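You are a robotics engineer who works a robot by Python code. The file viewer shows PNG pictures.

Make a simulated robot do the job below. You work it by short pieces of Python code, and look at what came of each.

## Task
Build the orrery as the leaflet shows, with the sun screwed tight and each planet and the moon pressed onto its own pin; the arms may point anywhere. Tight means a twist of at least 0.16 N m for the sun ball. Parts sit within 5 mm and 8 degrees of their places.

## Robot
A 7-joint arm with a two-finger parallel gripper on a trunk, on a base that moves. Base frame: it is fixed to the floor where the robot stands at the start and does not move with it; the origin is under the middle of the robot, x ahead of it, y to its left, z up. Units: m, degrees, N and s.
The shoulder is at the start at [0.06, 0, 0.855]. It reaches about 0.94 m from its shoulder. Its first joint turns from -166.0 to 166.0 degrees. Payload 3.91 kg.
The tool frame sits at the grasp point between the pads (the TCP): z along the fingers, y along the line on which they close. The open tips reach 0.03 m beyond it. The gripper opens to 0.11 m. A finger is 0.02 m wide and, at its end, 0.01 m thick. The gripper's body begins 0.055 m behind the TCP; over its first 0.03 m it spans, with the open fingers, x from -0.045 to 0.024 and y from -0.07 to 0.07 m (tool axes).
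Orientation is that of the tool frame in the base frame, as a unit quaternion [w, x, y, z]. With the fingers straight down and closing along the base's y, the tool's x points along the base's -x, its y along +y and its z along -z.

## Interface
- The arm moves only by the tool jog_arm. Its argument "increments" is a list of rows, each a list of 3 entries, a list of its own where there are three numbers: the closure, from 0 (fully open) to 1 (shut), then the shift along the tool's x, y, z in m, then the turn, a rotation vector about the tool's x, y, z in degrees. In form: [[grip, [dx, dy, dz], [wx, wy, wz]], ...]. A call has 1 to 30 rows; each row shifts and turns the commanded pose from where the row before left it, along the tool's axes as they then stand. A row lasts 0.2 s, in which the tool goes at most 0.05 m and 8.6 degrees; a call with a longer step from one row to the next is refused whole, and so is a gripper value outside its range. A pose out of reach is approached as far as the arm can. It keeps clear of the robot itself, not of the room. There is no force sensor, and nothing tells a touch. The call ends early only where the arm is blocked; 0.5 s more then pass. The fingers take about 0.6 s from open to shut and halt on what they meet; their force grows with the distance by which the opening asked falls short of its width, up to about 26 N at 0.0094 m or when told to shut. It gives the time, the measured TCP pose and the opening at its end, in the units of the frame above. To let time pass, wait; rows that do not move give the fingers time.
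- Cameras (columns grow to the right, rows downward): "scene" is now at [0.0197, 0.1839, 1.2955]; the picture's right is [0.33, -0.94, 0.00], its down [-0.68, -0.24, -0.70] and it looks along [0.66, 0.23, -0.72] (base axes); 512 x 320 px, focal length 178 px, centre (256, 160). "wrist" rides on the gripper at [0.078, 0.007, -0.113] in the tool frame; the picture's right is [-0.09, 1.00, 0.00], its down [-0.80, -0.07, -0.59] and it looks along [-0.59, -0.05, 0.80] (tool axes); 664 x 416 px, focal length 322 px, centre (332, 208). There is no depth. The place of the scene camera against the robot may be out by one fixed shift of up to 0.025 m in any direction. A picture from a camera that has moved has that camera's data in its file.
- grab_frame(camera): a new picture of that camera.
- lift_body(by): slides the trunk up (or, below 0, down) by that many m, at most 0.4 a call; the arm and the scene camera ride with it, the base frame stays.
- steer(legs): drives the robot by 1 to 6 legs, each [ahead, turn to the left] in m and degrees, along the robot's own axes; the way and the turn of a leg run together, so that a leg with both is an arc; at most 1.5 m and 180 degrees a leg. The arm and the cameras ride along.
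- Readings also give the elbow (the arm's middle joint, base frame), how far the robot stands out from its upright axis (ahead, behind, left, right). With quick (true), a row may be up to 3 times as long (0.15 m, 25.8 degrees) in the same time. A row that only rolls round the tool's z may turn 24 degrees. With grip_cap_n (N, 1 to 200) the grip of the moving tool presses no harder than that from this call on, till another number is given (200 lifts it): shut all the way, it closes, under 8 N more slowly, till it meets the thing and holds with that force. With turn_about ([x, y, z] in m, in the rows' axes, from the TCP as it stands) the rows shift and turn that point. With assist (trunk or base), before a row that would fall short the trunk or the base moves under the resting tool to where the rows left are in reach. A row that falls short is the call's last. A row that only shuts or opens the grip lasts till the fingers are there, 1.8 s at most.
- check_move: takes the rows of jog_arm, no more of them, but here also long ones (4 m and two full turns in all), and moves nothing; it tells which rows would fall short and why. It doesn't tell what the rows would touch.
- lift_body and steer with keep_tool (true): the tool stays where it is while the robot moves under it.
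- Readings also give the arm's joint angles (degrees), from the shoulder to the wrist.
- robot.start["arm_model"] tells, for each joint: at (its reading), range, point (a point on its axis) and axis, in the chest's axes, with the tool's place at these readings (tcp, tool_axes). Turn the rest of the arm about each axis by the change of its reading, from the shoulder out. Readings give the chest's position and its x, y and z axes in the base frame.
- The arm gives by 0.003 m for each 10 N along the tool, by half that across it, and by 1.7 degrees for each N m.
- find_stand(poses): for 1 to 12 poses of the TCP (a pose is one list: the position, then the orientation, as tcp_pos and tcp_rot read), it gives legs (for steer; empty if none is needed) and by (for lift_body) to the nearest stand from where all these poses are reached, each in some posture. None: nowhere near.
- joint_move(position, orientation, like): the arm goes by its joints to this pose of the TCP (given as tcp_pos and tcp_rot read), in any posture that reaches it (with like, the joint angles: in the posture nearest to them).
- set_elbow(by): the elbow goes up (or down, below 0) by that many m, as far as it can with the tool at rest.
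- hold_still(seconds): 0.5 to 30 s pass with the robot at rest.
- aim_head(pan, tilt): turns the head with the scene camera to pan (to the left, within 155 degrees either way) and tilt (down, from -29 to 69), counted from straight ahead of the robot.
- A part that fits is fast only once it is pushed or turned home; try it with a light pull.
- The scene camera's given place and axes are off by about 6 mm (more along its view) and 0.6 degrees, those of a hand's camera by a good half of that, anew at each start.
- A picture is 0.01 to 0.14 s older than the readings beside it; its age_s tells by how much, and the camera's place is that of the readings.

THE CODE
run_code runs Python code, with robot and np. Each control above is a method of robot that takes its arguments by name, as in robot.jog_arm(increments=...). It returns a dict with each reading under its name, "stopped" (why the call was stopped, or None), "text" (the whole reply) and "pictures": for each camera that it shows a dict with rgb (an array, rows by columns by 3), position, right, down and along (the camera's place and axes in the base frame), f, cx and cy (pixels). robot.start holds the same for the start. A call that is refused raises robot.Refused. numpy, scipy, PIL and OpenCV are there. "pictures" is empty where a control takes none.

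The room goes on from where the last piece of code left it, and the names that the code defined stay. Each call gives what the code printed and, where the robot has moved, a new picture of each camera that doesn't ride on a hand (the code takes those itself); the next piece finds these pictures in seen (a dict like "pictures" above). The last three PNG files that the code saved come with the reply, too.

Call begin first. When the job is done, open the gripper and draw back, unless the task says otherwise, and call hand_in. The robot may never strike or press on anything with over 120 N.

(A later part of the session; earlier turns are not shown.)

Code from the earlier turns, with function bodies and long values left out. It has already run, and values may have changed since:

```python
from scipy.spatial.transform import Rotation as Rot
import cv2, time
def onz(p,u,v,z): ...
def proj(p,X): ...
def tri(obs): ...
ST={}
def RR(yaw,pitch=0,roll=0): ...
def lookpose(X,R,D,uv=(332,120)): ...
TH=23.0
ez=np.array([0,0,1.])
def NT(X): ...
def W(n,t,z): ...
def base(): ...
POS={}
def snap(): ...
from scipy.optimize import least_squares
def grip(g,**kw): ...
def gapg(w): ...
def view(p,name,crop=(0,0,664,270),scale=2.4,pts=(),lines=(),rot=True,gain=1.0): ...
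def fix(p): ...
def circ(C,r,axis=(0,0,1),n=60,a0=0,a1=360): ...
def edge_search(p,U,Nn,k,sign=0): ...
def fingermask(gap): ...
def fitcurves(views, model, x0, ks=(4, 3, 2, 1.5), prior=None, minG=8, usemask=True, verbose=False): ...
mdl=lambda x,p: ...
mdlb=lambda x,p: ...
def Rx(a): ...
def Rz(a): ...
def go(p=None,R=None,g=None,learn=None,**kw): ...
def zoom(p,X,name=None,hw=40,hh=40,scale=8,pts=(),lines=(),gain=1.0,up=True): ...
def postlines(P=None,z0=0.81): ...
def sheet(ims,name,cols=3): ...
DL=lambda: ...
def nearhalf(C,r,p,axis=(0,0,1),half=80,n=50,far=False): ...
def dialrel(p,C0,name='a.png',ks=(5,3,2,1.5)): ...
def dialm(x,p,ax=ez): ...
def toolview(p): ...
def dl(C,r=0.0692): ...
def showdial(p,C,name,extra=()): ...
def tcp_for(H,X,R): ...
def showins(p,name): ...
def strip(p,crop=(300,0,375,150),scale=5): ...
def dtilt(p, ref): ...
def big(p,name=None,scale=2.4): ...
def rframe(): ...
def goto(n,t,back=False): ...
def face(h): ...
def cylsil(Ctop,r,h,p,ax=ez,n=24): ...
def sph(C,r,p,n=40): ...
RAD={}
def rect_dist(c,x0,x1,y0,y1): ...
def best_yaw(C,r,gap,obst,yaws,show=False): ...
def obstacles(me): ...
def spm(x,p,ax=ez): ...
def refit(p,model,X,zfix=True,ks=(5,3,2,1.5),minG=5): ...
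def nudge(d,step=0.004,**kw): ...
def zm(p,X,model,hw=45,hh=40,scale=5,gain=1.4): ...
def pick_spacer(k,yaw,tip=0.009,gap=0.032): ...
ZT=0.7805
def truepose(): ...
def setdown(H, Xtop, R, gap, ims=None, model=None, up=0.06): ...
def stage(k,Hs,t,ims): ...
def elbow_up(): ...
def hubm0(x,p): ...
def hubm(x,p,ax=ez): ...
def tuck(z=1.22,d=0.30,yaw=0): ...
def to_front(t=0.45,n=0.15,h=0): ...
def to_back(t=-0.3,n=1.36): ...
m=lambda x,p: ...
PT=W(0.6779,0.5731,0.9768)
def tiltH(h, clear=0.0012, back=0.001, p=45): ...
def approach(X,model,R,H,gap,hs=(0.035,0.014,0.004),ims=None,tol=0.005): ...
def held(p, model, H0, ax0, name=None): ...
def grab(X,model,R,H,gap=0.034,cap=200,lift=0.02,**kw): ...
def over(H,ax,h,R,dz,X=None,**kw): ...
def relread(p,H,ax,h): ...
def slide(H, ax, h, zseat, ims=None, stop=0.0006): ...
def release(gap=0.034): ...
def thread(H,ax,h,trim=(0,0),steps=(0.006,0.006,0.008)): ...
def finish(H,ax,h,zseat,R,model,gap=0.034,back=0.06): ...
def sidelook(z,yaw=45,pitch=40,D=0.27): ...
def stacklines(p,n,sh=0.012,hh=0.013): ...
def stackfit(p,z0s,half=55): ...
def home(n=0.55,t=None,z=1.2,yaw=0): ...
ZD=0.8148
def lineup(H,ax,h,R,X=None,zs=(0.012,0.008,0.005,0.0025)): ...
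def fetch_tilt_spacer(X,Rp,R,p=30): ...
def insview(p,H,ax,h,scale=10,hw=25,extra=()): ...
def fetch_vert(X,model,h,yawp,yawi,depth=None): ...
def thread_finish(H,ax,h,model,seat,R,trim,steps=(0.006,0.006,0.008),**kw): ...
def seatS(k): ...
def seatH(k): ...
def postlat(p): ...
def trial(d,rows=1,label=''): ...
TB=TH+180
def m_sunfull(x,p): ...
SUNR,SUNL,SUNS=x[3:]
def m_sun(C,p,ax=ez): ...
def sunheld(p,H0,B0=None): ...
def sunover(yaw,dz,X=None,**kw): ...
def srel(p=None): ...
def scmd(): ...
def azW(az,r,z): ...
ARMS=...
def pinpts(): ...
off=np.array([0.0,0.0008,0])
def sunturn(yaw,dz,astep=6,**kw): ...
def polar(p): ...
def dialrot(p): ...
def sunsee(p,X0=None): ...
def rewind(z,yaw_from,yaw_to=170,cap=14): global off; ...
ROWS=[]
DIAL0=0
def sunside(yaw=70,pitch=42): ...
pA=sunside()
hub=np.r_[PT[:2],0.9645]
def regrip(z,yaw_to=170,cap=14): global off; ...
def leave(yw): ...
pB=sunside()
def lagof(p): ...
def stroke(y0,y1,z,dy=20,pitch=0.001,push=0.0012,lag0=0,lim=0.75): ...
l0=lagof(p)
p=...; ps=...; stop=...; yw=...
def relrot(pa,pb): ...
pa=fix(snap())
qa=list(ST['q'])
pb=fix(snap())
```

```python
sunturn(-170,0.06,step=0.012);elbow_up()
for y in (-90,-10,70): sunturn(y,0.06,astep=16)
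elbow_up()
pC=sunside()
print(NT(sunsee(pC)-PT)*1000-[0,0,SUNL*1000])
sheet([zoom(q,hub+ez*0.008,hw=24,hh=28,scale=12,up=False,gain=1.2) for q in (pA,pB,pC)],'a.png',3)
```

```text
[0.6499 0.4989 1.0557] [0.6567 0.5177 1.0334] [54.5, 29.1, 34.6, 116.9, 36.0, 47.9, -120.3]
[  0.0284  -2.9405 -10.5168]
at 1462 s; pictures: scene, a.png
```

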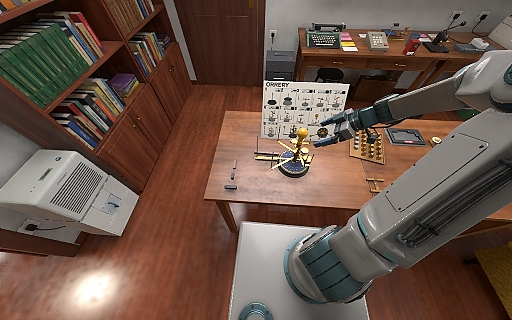

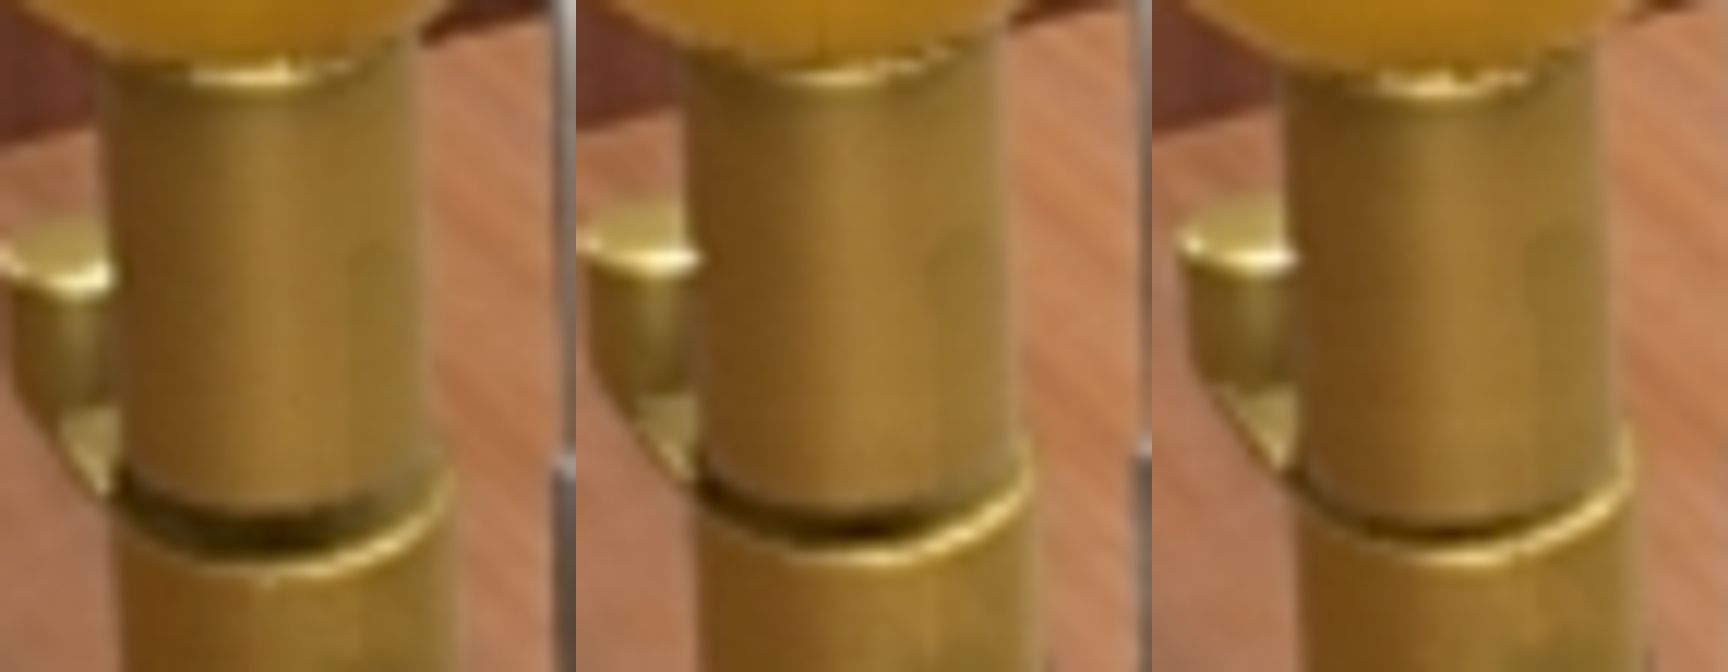

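```python
p=regrip(-0.0112,yaw_to=40,cap=200);l0=lagof(p);print('lag0',l0)
pp=p;acc=0;yw=40
for dy in (2,2,2,2,3,3,4,4):
    yw-=dy;sunturn(yw,-0.0125,astep=1.5);q=fix(snap());x,med,n=relrot(pp,q);acc+=dy+x[2];pp=q
    print(yw,'turned',round(-x[2],2),'windup',round(acc,2),'lag',round(lagof(q)-l0,2),'gap',ST['gap'],'dial',float(dialrot(q)[0]),round(med,2),srel(q).round(1))
    if abs(dialrot(q)[0])>3 or acc>1.2: break
pa=fix(snap());release(0.058);pb=fix(snap())
print(relrot(pa,pb),lagof(pa),lagof(pb))
view(pb,'a.png');
```

```text
open: read [ -0.4   0.7 -12.8] sun seen [ -0.4   1.1 -12.7] dial (np.float64(-0.75), np.float64(0.6)) [11.1, 26.6, 15.2, 110.6, -9.7, 44.0, -31.3]
shut: read [ -0.5   0.8 -12.7] gap 0.0424 dial (np.float64(-0.85), np.float64(0.69))
lag0 0.029962315026028995
38 turned 1.21 windup 0.79 lag 0.76 gap 0.0424 dial -1.07 0.19 [ -0.7   1.3 -12.5]
36 turned 1.92 windup 0.87 lag 0.74 gap 0.0427 dial -0.83 0.22 [  0.4   1.2 -12.8]
34 turned 2.19 windup 0.68 lag 0.47 gap 0.0428 dial -0.01 0.24 [  1.5  -0.2 -12.6]
32 turned 2.15 windup 0.54 lag 0.24 gap 0.0421 dial -0.27 0.2 [  2.7   0.5 -13. ]
29 turned 2.89 windup 0.65 lag 0.27 gap 0.0418 dial -0.27 0.29 [  2.1   1.1 -13. ]
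26 turned 2.71 windup 0.94 lag 0.5 gap 0.0414 dial -0.16 0.25 [  2.1   0.8 -13.3]
22 turned 3.5 windup 1.44 lag 0.97 gap 0.0409 dial -0.52 0.35 [  2.1   1.5 -12.7]
(array([-0.2978, -0.0479, -1.1139,  1.1009, -1.576 , -0.9907]), np.float64(0.0806388493653003), 316) 1.002444639690213 0.018746996476225724
at 1477 s; pictures: scene, a.png
```

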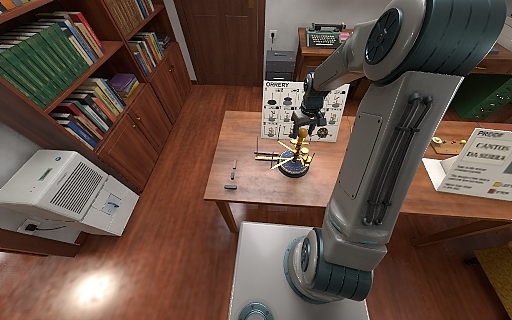

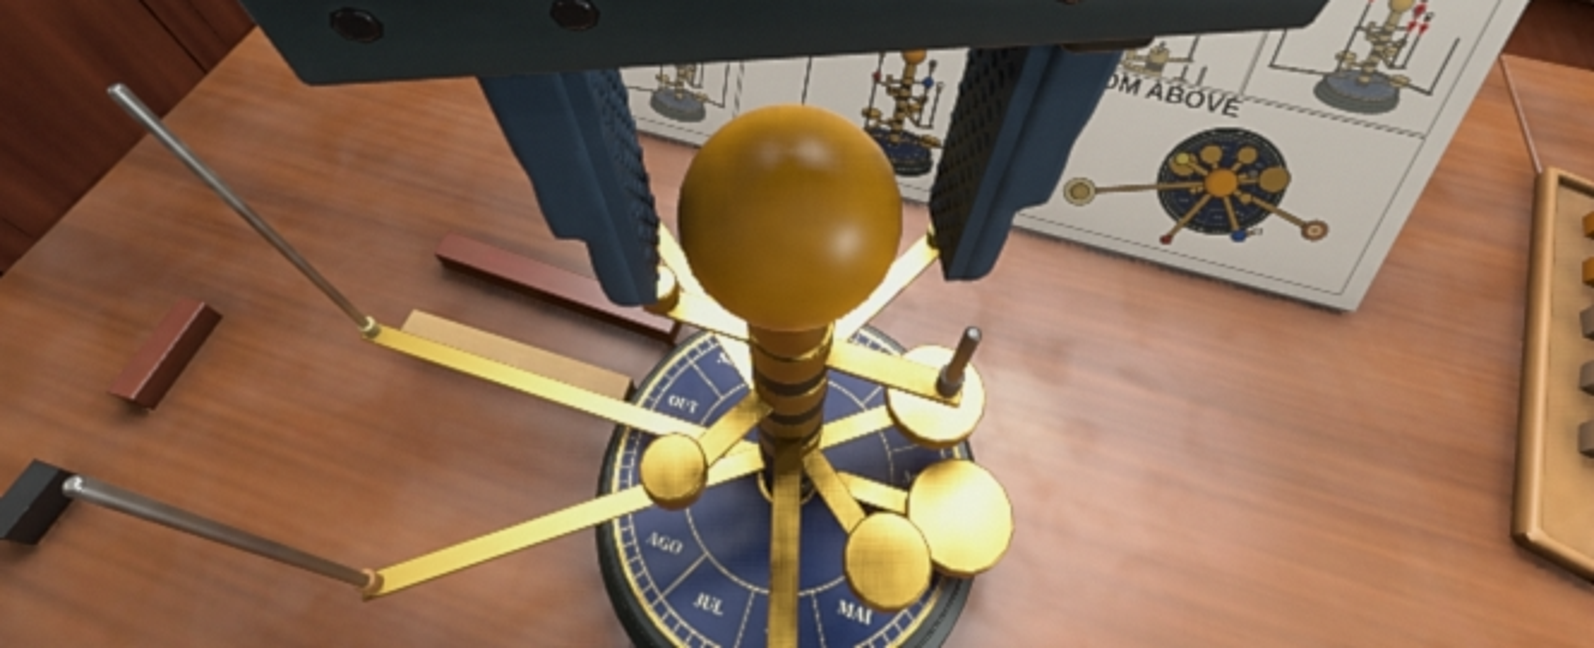

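```python
sunturn(22,0.07,step=0.012);elbow_up()
VV=[]
def pinview(X,yaw,pitch,D=0.26,v=120):
    R=RR(TH+yaw,pitch);P=lookpose(X,R,D,uv=(332,v));tip=P+R@[0,0,0.03]
    assert tip[2]>1.045 or (tip[2]>1.005 and np.linalg.norm(tip[:2]-PT[:2])>0.09),NT(tip)
    go(np.r_[ST['cp'][:2] if ST['cp'] is not None else ST['p'][:2],1.12],step=0.025)
    go(np.r_[P[:2],1.12],R,g=0.0,step=0.03);go(P,R,step=0.015);p=fix(snap());print(yaw,NT(P).round(3),ST['q']);VV.append(p);return p
Xc=W(0.665,0.62,0.983)
for yw,pt in [(0,25),(-70,35),(-130,30),(70,35),(140,25)]:
    try: pinview(Xc,yw,pt,D=0.27,v=105)
    except Exception as ex: print(yw,ex)
PIN={k:azW(a,r,0.983) for k,(a,r) in ARMS.items()};PIN['moon']=W(0.600,0.526,0.983)
sheet([view(p,None,scale=1.35,pts=[proj(p,x) for x in PIN.values()]) for p in VV],'a.png',2)
```

```text
0 [0.6   0.622 1.108] [3.3, -1.0, 13.3, 135.3, -9.8, 21.1, 17.8]
-70 [0.637 0.701 1.095] [-17.4, 22.4, 18.7, 111.1, -45.4, 66.5, 130.3]
-130 [0.715 0.677 1.102] [-12.1, 40.2, 11.2, 76.6, -21.0, 91.5, 156.2]
70 would fall short: row 13, 14, 15, 16, 17, 18, 19, 20, 21 (row 13: joint 6, 7 at its end (1 is at the shoulder); short by 0.006 m and 7.0 degrees; another posture of the arm reaches the last pose; with assist the robot looks for a place from which the rows are in reach)
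140 [0.714 0.577 1.108] [-38.0, 66.4, -87.0, 84.0, 63.2, 114.3, 172.2]
at 1495 s; pictures: scene, a.png
```

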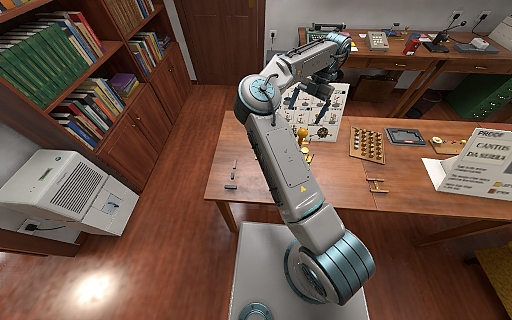

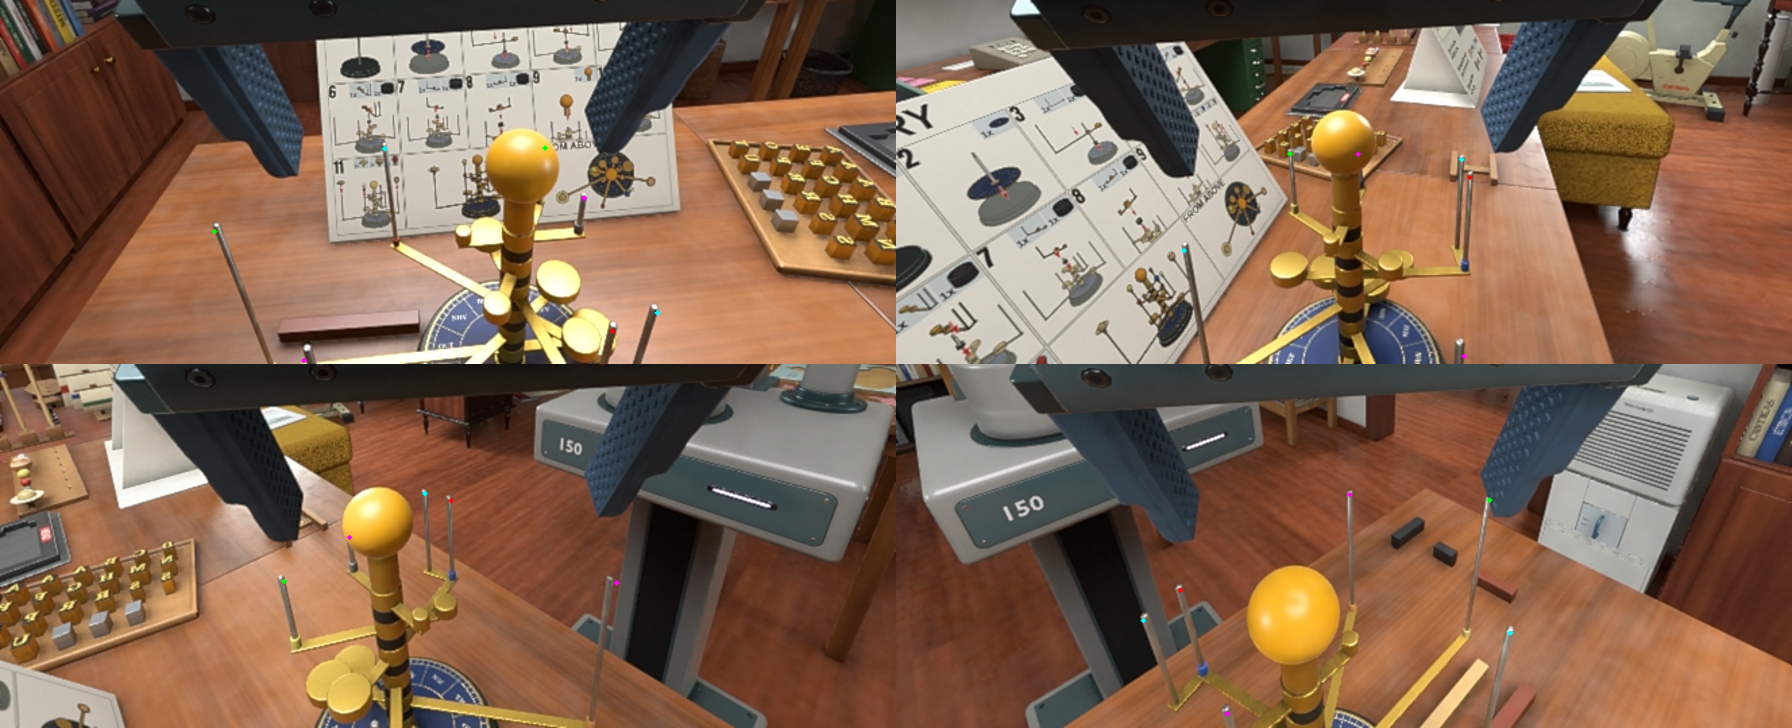

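```python
go(W(0.68,0.58,1.15),RR(TH-200,0),step=0.025)
for y in (-130,-60,0): go(W(0.62,0.58,1.16),RR(TH+y,0),astep=8)
home(n=0.6,t=0.57,z=1.18)
pinview(W(0.655,0.55,0.983),60,30,D=0.23,v=110)
pinview(W(0.655,0.70,0.983),30,20,D=0.25,v=110)
go(W(0.6,0.57,1.16),RR(TH,0),step=0.025);elbow_up()
def pinsheet(keys,views,name):
    ims=[]
    for k in keys:
        for p in views:
            a=zoom(p,PIN[k],hw=12,hh=12,scale=10,up=False,gain=1.1,pts=[PIN[k]]);ims.append(a)
    sheet(ims,name,len(views))
pinsheet(['moon','earth','venus','mercury'],VV,'a.png');pinsheet(['saturn','jupiter','mars'],VV,'b.png')
```

```text
[-10.4, 3.5, -10.3, 113.4, 1.1, 63.2, -1.0] [0.5989 0.5699 1.1805]
60 [0.631 0.509 1.073] [15.3, 16.1, -6.9, 122.2, 45.2, 47.5, -115.9]
30 [0.616 0.679 1.095] [-10.6, 5.8, 2.2, 128.5, 13.4, 27.0, -29.1]
at 1516 s; pictures: scene, a.png, b.png
```

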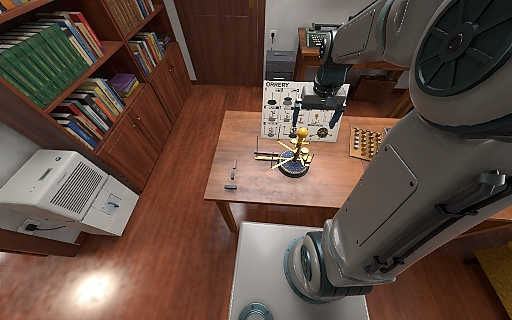

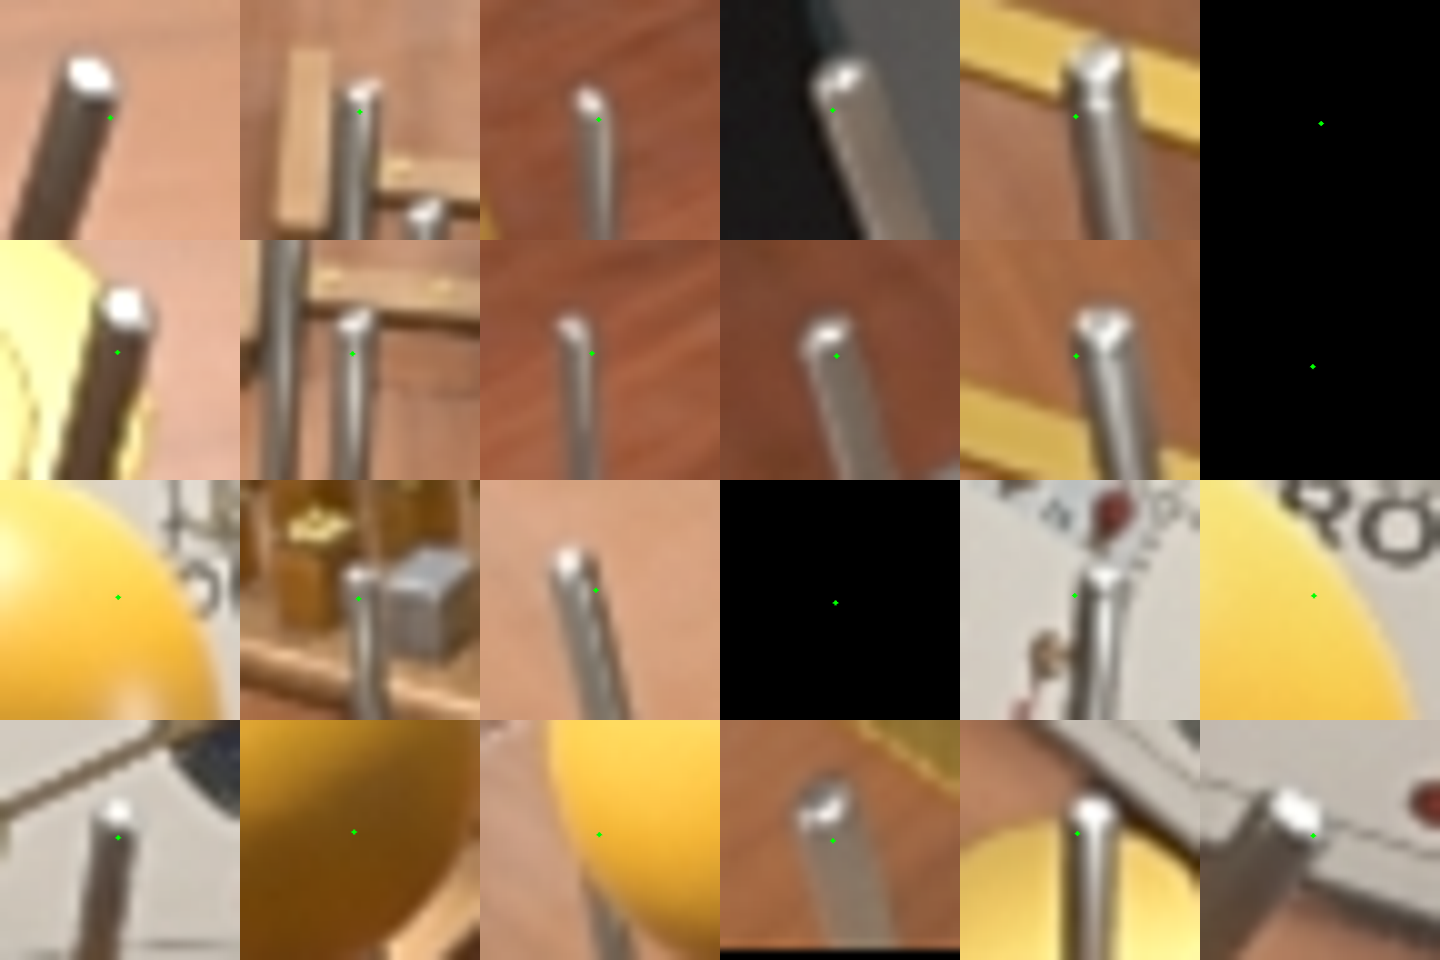

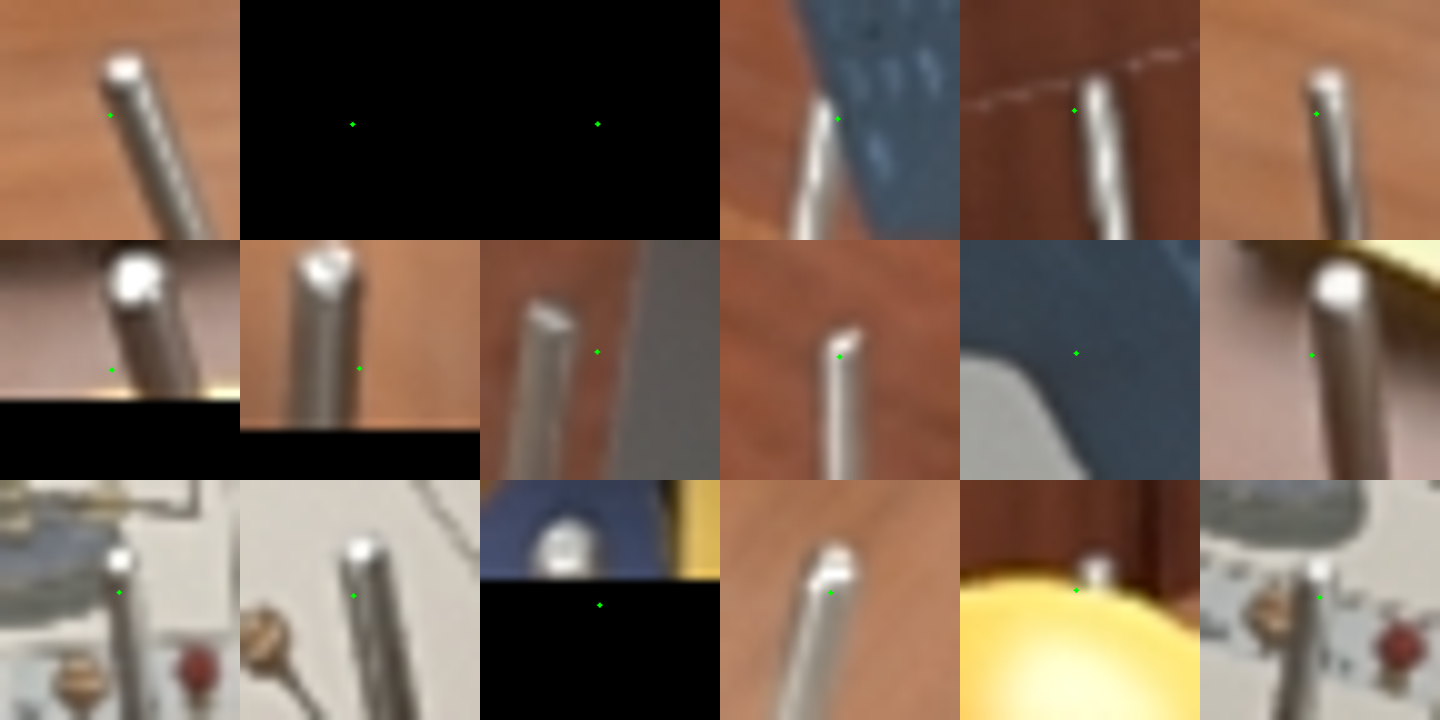

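```python
CL={'moon':{0:(110,117,91,77),1:(360,112,362,93),2:(599,119,590,101),3:(832,110,840,77),4:(1075,116,1098,64)},
'earth':{0:(117,352,125,306),1:(353,354,357,322),2:(592,353,573,328),3:(836,356,826,335),4:(1076,356,1103,326)},
'venus':{1:(359,598,360,576),2:(596,590,570,561),4:(1075,595,1103,574)},
'mercury':{0:(118,838,117,812),3:(833,841,824,805),4:(1077,833,1093,812),5:(1313,835,1296,812)},
'saturn':{0:(110,115,123,69),4:(1074,110,1094,86),5:(1316,114,1327,82),3:(838,119,826,103)},
'jupiter':{0:(112,370,135,278),1:(359,368,326,266),2:(597,352,550,316),3:(839,357,845,340),5:(1312,355,1339,285)},
'mars':{0:(119,592,119,560),1:(353,596,360,550),2:(600,605,566,548),3:(830,593,834,570),4:(1076,590,1097,570),5:(1319,597,1318,570)}}
PIN0=dict(PIN)
for k,d in CL.items():
    obs=[(VV[i],*(proj(VV[i],PIN0[k])-np.array([c[2]-c[0],c[3]-c[1]])/10)) for i,c in d.items()]
    X,r=tri(obs);PIN[k]=X;v=NT(X-PT)
    print(k,NT(X).round(4),'r',round(np.hypot(*v[:2]),4),'az',round(np.degrees(np.arctan2(v[1],v[0])),1),[tuple(a) for a in np.array(r).tolist()])
print(np.linalg.norm(PIN['moon']-PIN['earth']))
```

```text
moon [0.6009 0.5267 0.9858] r 0.0899 az -148.9 [(-0.9, -0.0), (1.1, 0.3), (-0.6, -0.2), (0.3, -0.9), (1.8, 0.3)]
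earth [0.5947 0.5496 0.986 ] r 0.0864 az -164.2 [(-0.8, -0.2), (1.2, 0.2), (-0.6, -0.1), (0.4, -0.7), (1.4, 0.4)]
venus [0.732  0.5405 0.9852] r 0.0632 az -31.1 [(0.3, 0.5), (-0.3, -0.2), (0.2, -0.5)]
mercury [0.6781 0.5329 0.9851] r 0.0402 az -89.7 [(0.0, -0.6), (-1.0, -1.5), (1.6, 0.7), (-2.5, 0.1)]
saturn [0.6787 0.7569 0.9867] r 0.1838 az 89.8 [(-0.5, -0.3), (1.2, 0.0), (-1.1, -0.2), (-1.2, 0.2)]
jupiter [0.5985 0.6884 0.9874] r 0.14 az 124.6 [(-0.2, -0.2), (1.2, -0.2), (-1.6, 0.2), (0.2, 0.0), (-1.6, -0.3)]
mars [0.7467 0.6596 0.9862] r 0.1105 az 51.5 [(-0.7, -0.3), (1.1, -0.1), (-1.1, -1.3), (-0.2, -0.5), (1.3, 0.5), (-1.7, 0.0)]
0.023734622785924277
at 1516 s; pictures: none, as the robot has not moved
```

```python
home(n=0.45,t=0.57,z=1.22);tuck()
to_back(t=-0.40,n=1.50)
VB=[]
def ballview(t,yaw=0,pitch=38,D=0.2):
    R=RR(TB+yaw,pitch);P=lookpose(W(0.872,t,0.803),R,D,uv=(332,115));tip=P+R@[0,0,0.03];assert tip[2]>0.835,tip
    go(P,R,g=0.0,step=0.02);p=fix(snap());VB.append(p);print(NT(P).round(3),ST['q']);return p
go(W(0.93,-0.44,1.05),RR(TB,10),g=0.0,step=0.03);elbow_up()
view(ballview(-0.455),'a.png');view(ballview(-0.36),'b.png');view(ballview(-0.255),'c.png');
```

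```text
[-0.8, -21.5, 0.0, 129.8, 0.0, 71.6, -0.3] [0.4503 0.5703 1.2205]
base [  1.506  -0.385 179.5  ]
[ 0.908 -0.454  0.867] [-21.5, 48.4, -13.9, 120.8, -2.0, -25.5, 17.6]
[ 0.908 -0.359  0.867] [-5.6, 47.7, -10.8, 121.5, -16.1, -28.0, 17.8]
[ 0.908 -0.254  0.867] [10.9, 48.6, -8.2, 117.6, -33.9, -27.7, 21.4]
at 1568 s; pictures: scene, a.png, b.png, c.png
```

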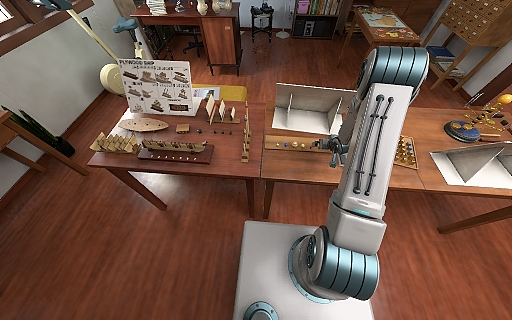

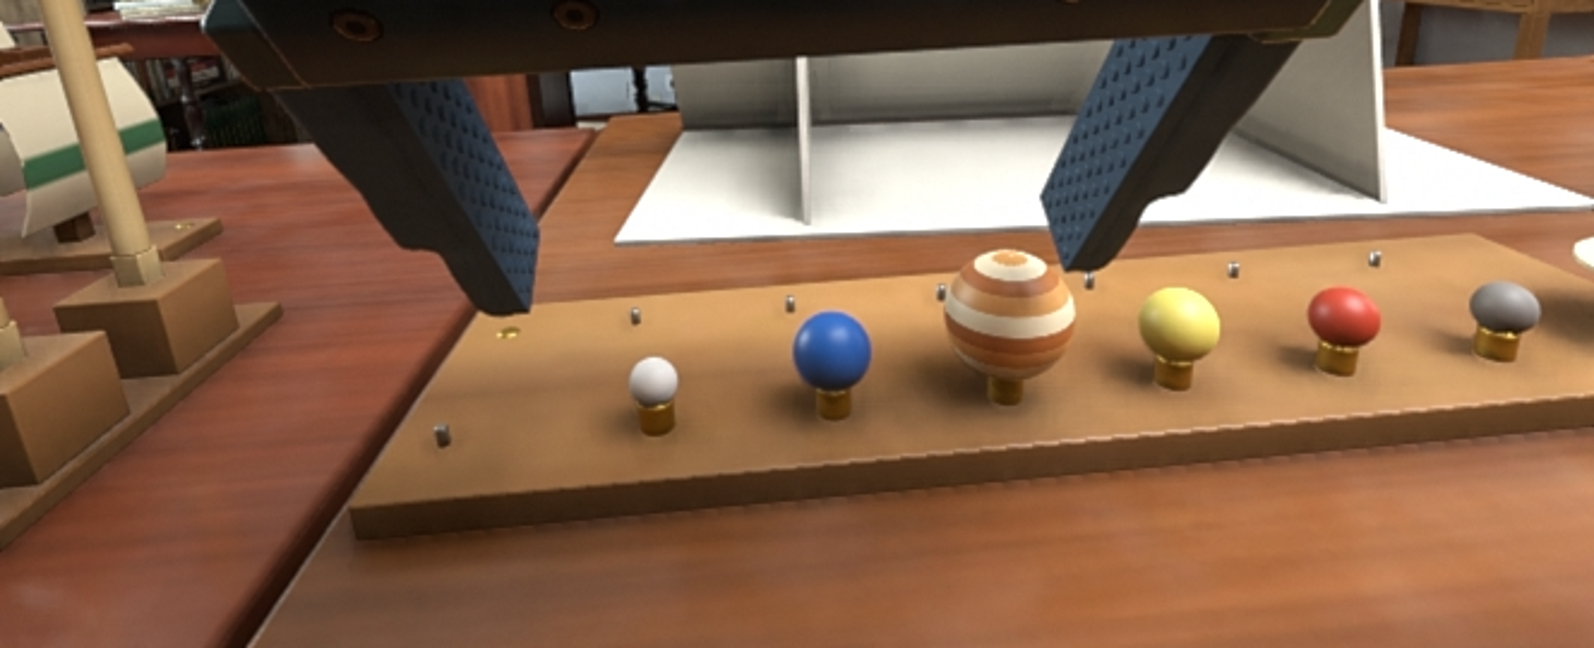

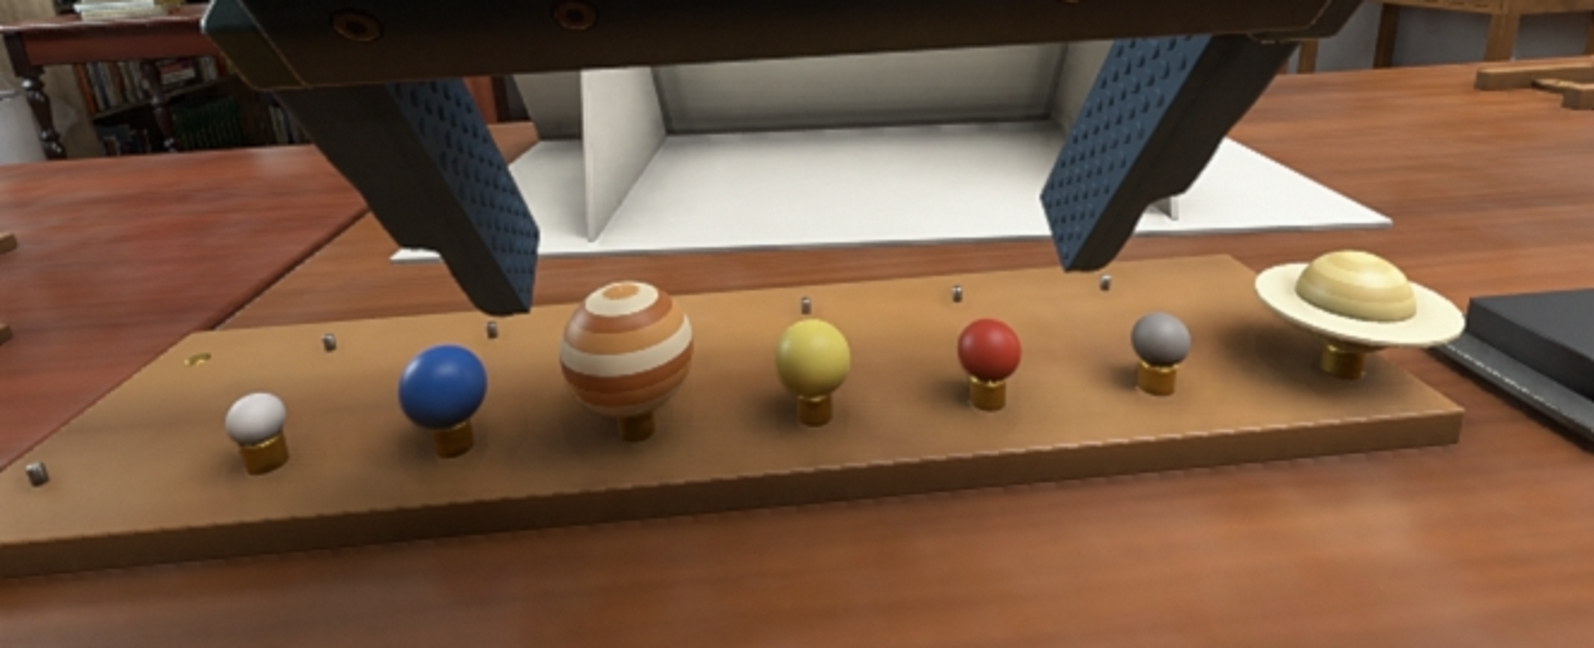

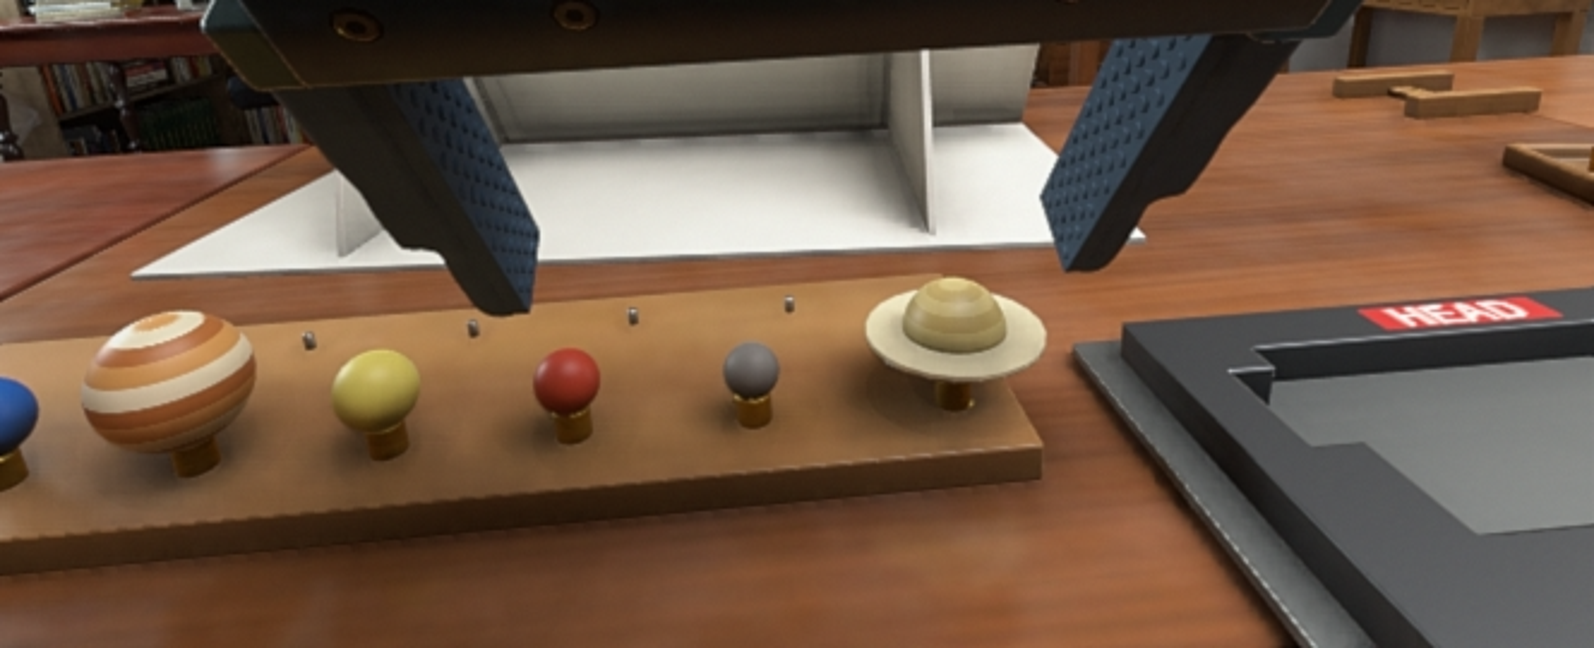

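```python
go(ST['cp']+ez*0.04,step=0.02)
for t in (-0.255,-0.36,-0.465): ballview(t,0,0,D=0.2)
def sides(B,r,p,h0,h1,ax=ez,n=8):
    a=np.cross(ax,p['position']-B);a/=np.linalg.norm(a)
    return [(np.array([B+s*r*a+ax*h for h in np.linspace(h0,h1,n)]),0) for s in (1,-1)]
def m_full(x,p):
    C=x[:3];B=C-ez*x[4];out=[(sph(C,x[3],p),0)]
    if p['along'][2]>-0.5: out+=[(nearhalf(B,x[5],p,half=70,n=16),0)]+sides(B,x[5],p,0.0007,0.003,n=5)
    return out
BALL={};ims=[]
for k in ['moon','earth','venus','mercury','mars','jupiter']:
    vs=[p for p in VB if abs(proj(p,POS[k])[0]-332)<200]
    r0=RAD[k];C=POS[k].copy()
    if k=='jupiter': C[2]=0.8135;r0=0.0155
    x=fitcurves(vs,m_full,np.r_[C,r0,C[2]-0.7905,0.0042],ks=(6,4,3,2,1.5),minG=5)
    BALL[k]=x;print(k,len(vs),NT(x[:3]).round(4),x[3:].round(4),'bottom z',round(x[2]-x[4],4))
    for p in (vs[0],vs[-1]): ims.append(zoom(p,x[:3]-ez*0.003,hw=32,hh=32,scale=6,lines=[(c,(0,255,0)) for c,_ in m_full(x,p)],up=False,gain=1.3))
sheet(ims,'a.png',4)
```

```text
[ 0.861 -0.254  0.875] [33.9, 61.7, 35.0, 82.1, -41.5, 49.8, 14.3]
[ 0.861 -0.359  0.875] [24.5, 59.9, 34.7, 86.2, -42.0, 47.6, 25.9]
[ 0.861 -0.464  0.875] [13.3, 59.9, 33.4, 85.1, -40.2, 47.6, 34.7]
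moon 2 [ 0.8721 -0.4902  0.8027] [0.0058 0.0126 0.0041] bottom z 0.7901
earth 4 [ 0.8719 -0.4458  0.8068] [0.0097 0.0165 0.0047] bottom z 0.7904
venus 6 [ 0.8705 -0.3556  0.8054] [0.0094 0.0158 0.0043] bottom z 0.7896
mercury 4 [ 0.8716 -0.2659  0.8037] [0.0068 0.0136 0.0042] bottom z 0.7901
mars 4 [ 0.8712 -0.3104  0.8047] [0.0077 0.0148 0.0042] bottom z 0.7899
jupiter 4 [ 0.8713 -0.4009  0.8134] [0.0154 0.0242 0.0039] bottom z 0.7892
at 1574 s; pictures: scene, a.png
```

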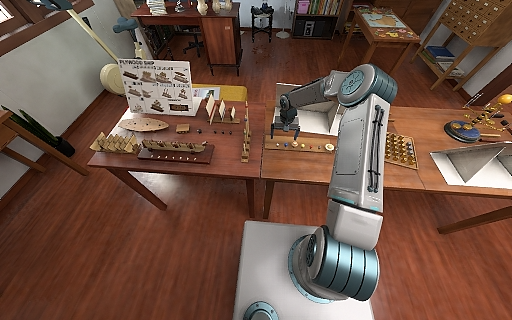

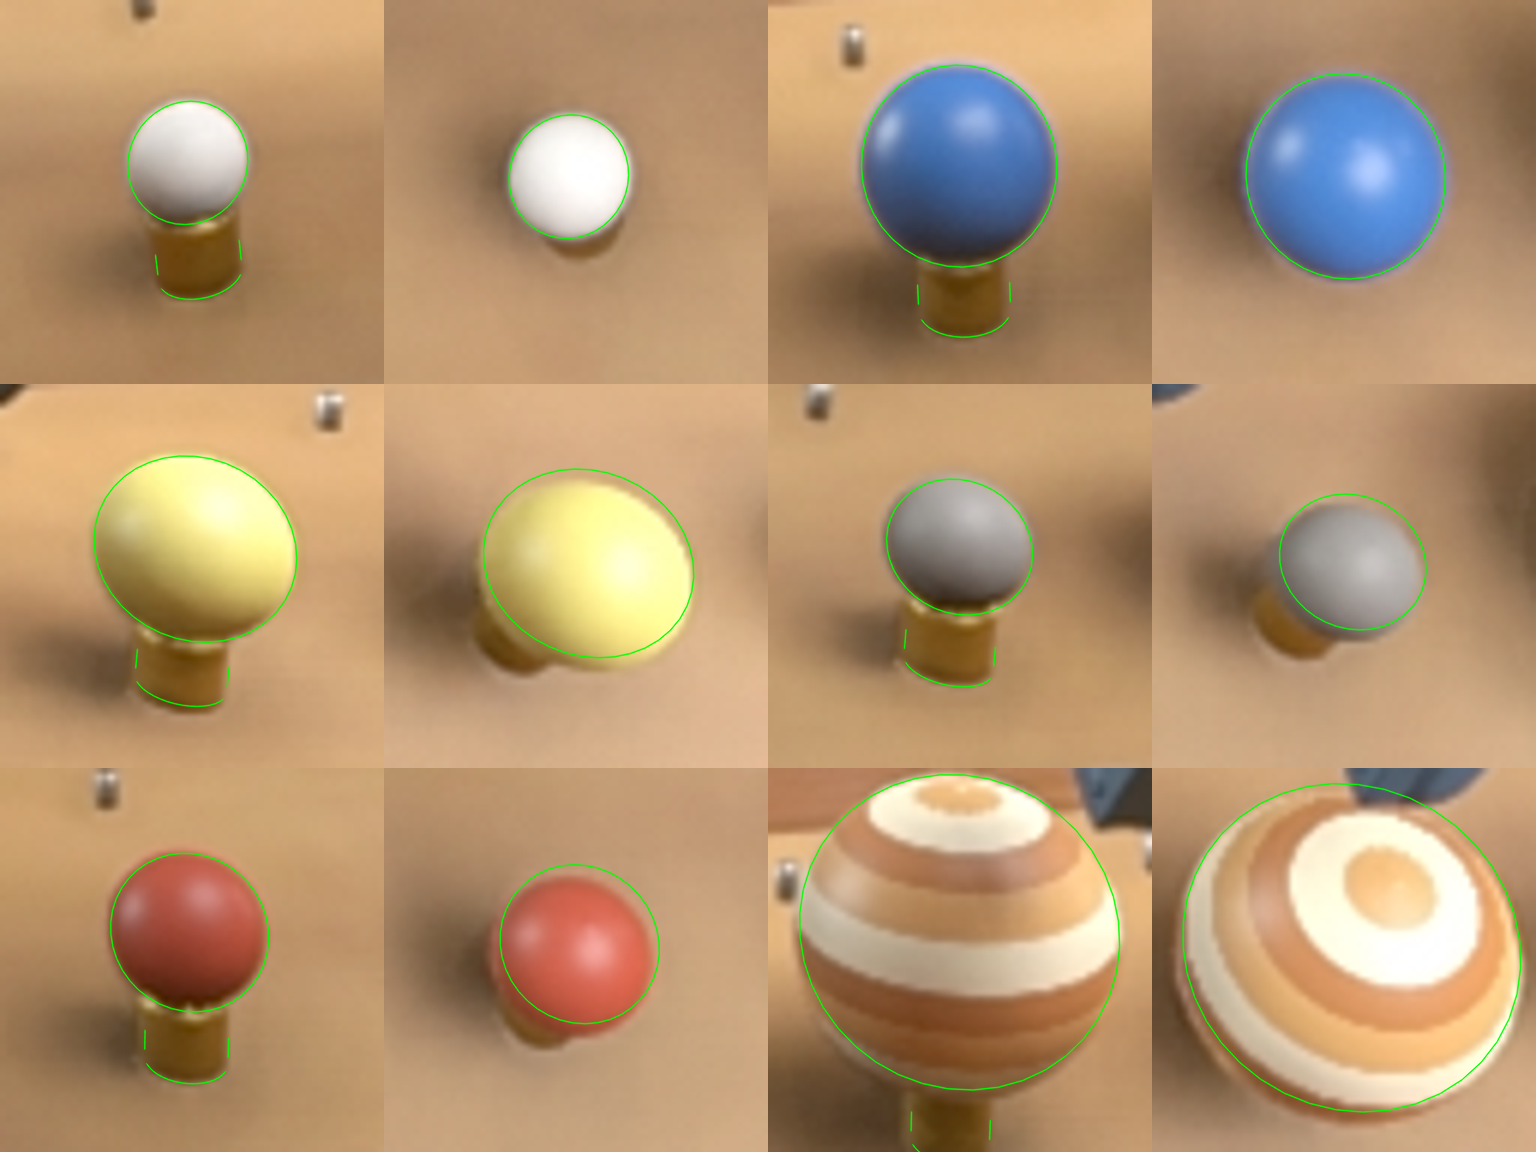

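```python
RB={'moon':0.0058,'earth':0.0097,'venus':0.0093,'mercury':0.0069,'mars':0.0077,'jupiter':0.0157}
ZB=0.7903;RF=0.0042
LB={k:r+0.007 for k,r in RB.items()}
for k in RB: POS[k]=np.r_[(BALL[k][:2]+POS[k][:2])/2,ZB+LB[k]]
def mball(k): return lambda C,p,ax=ez:[(sph(C,RB[k],p,n=50),0)]
def pick(k,yaw=0,gap=None,hz=None):
    R=RR(TB+yaw,0);X=POS[k]
    hz=max(0.013,0.03-(LB[k]-0.0016)) if hz is None else hz
    H=np.array([0,0,hz]);gap=2*RB[k]+0.016 if gap is None else gap
    go(X-R@H+ez*0.09,R,g=gapg(gap),step=0.025);elbow_up();print(ST['q'])
    H2,ax,ims=grab(X,mball(k),R,H,gap=gap,hs=(0.04,0.018,0.009,0.003),lift=0.012)
    nudge(ez*0.03,step=0.01)
    return H2,ax,ims
Hm,axm,ims=pick('moon')
p=fix(snap());pM=p
def heldview(p,H,ax,k,scale=12,hw=22,extra=(),gain=1.3):
    q=toolview(p);B=H-ax*LB[k]
    L=[(sph(H,RB[k],q),(0,255,0)),(nearhalf(B,RF,q,axis=ax,half=80),(0,255,255))]+list(extra)
    hw=max(hw,int(RB[k]*2300))
    return [zoom(q,proj(q,H-ax*0.004),hw=hw,hh=hw,scale=int(500/hw/2),lines=l,up=False,gain=gain) for l in (L,())]
sheet(ims,'b.png',3);sheet(heldview(p,Hm,axm,'moon'),'a.png',2);view(p,'c.png');print(axm)
```

```text
[-1.7, 50.8, 13.2, 87.1, -14.9, 43.8, 20.9]
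grasp error (n,t,z mm) [ 0.8 -0.4  0.6]
gap 0.0101 held at [ 0.0002 -0.      0.0179] shift mm [-0.6 -0.  -0.4]
[-0.     -0.0004 -1.    ]
at 1584 s; pictures: scene, b.png, a.png, c.png
```

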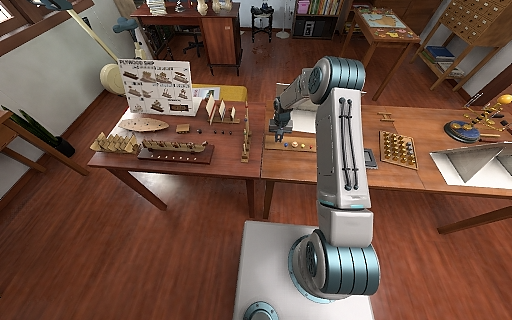

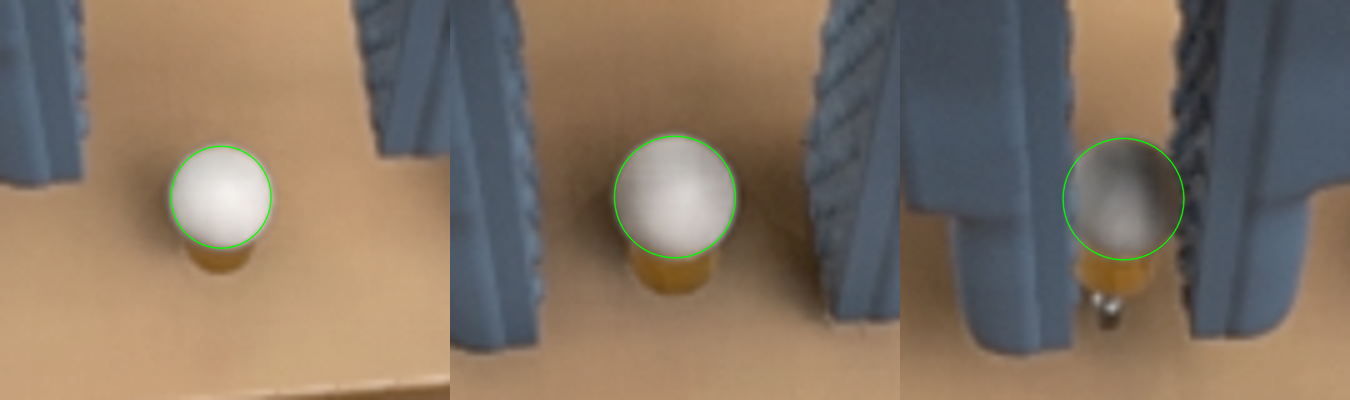

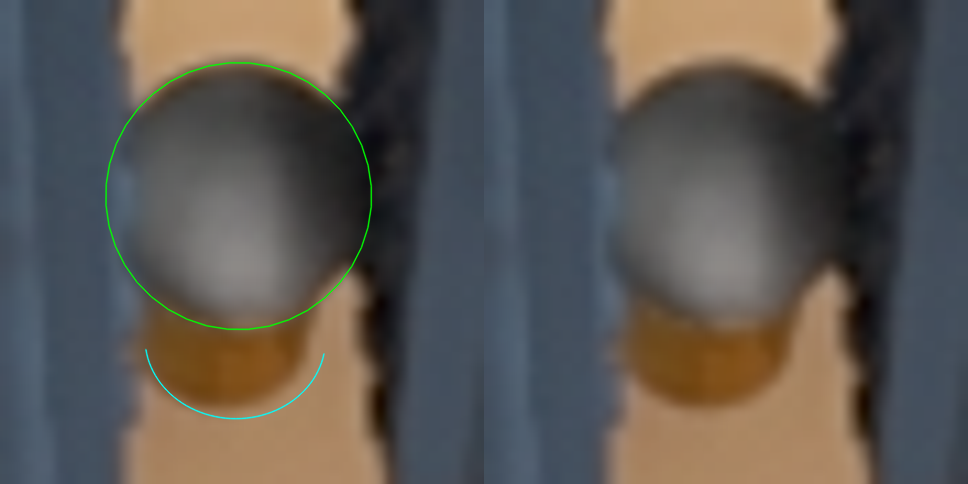

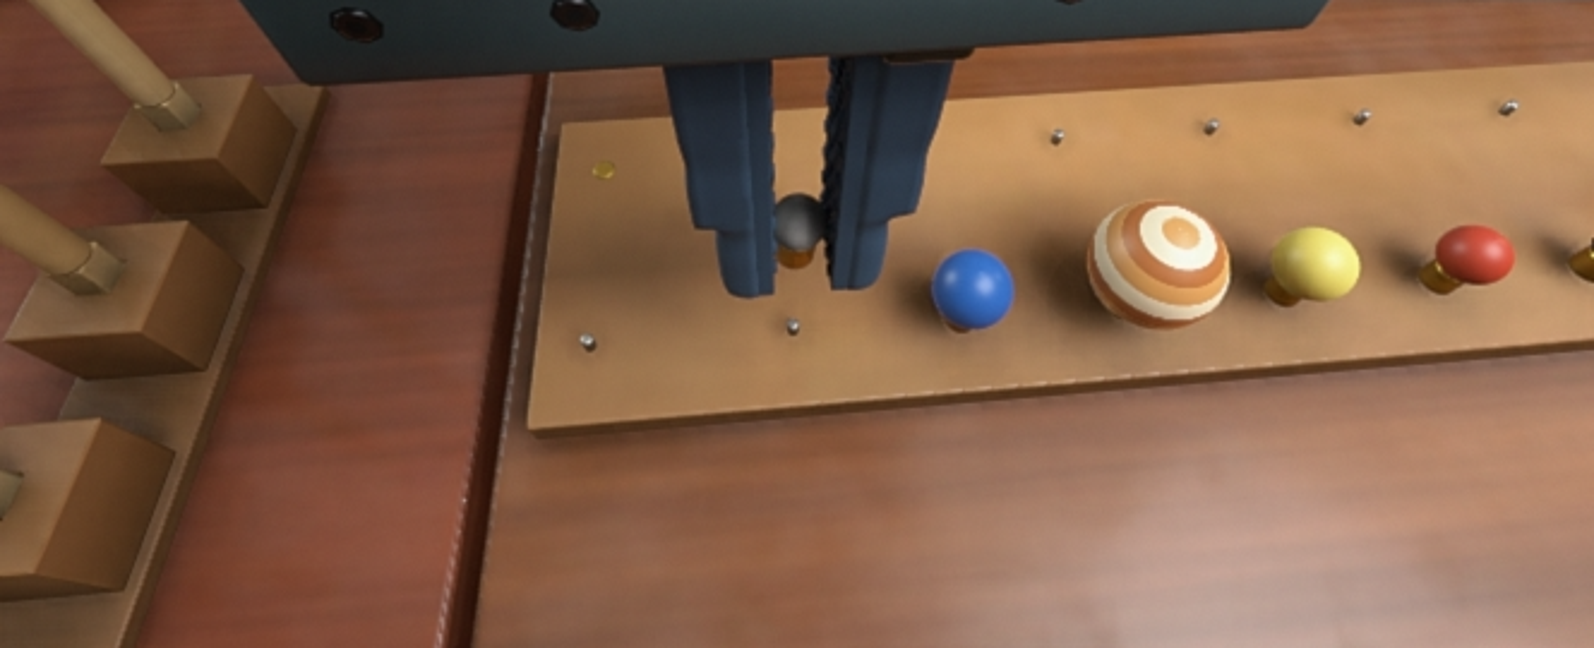

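```python
def carry(t=0.55,n=0.10):
    go(np.r_[ST['cp'][:2],1.12],step=0.025);tuck();to_front(t=t,n=n);print(ST['gap'],ST['q'])
carry()
home(n=0.48,t=0.55,z=1.18)
RP=0.0018
def m_pin(X,p,n0=0.002,n1=0.022):
    return [(nearhalf(X,RP,p,far=True,half=75,n=14),0)]+sides(X,RP,p,-n0,-n1,n=16)
def mouth(p,H,ax,k,B0=None,rf=RF-0.0003):
    q=toolview(p);H2,_=held(p,mball(k),H,ax)
    f=lambda x:np.r_[H2[:2]+x,H2[2]+np.sqrt(LB[k]**2-x@x)]
    x0=-(ax*LB[k])[:2] if B0 is None else (B0-H2)[:2]
    x=fitcurves([q],lambda x,q:[(nearhalf(f(x),rf,q,axis=H2-f(x),half=65,n=24),0)],x0,ks=(2.5,1.8,1.2),minG=4,usemask=False)
    return H2,f(x)
print(mouth(pM,Hm,axm,'moon'))
Hm,Bm=mouth(pM,Hm,axm,'moon')
def hover(k,B,yaw,dz,**kw):
    R=RR(TH+yaw,0);return go(PIN[k]+ez*dz-R@B,R,**kw)
def pinlook(k,H,B,hw=28,hh=42,scale=7,fit=True):
    p=fix(snap());X=PIN[k]
    if fit: X=refit(p,m_pin,X,ks=(4,3,2,1.3),minG=5)
    Bw=p['P']+p['R']@B;Hw=p['P']+p['R']@H
    L=[(c,(0,255,0)) for c,_ in m_pin(X,p)]+[(nearhalf(Bw,RF-0.0003,p,half=80),(0,255,255)),(circ(np.r_[Bw[:2],X[2]],RP),(255,0,255))]
    ims=[zoom(p,Bw-ez*0.012,hw=hw,hh=hh,scale=scale,lines=l,up=False,gain=1.2) for l in (L,())]
    print('pin',NT(X).round(4),'mouth-pin (n,t,z)',(NT(Bw-X)*1000).round(1),'in tool',(p['R'].T@(Bw-X)*1000).round(1)[:2])
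    return p,X,ims
hover('moon',Bm,15,0.07,step=0.025);hover('moon',Bm,15,0.016,step=0.008)
p1,X1,i1=pinlook('moon',Hm,Bm)
hover('moon',Bm,105,0.016,astep=10);p2,X2,i2=pinlook('moon',Hm,Bm)
print(ST['q'],mouth(p2,Hm,axm,'moon',Bm))
sheet(i1+i2,'a.png',4);view(p2,'b.png');
```

```text
base [ 0.097  0.568 -0.2  ]
0.0101 [12.4, -21.3, 8.9, 129.8, 3.3, 71.3, -5.3]
[5.6, -6.7, 1.9, 124.1, 0.3, 62.3, -4.0] [0.48   0.5503 1.1798]
(array([ 0.0001, -0.0001,  0.0178]), array([-0.    ,  0.0007,  0.0306]))
pin [0.6014 0.526  0.9858] mouth-pin (n,t,z) [-1.9 -0.4 14. ] in tool [2.  0.2]
pin [0.601  0.523  0.9858] mouth-pin (n,t,z) [-1.2  2.8 17.1] in tool [-3.   0.6]
[21.1, 23.3, 18.9, 114.7, -10.9, 44.1, -100.9] (array([0.0001, 0.0001, 0.0178]), array([0.0001, 0.0006, 0.0306]))
at 1640 s; pictures: scene, a.png, b.png
```

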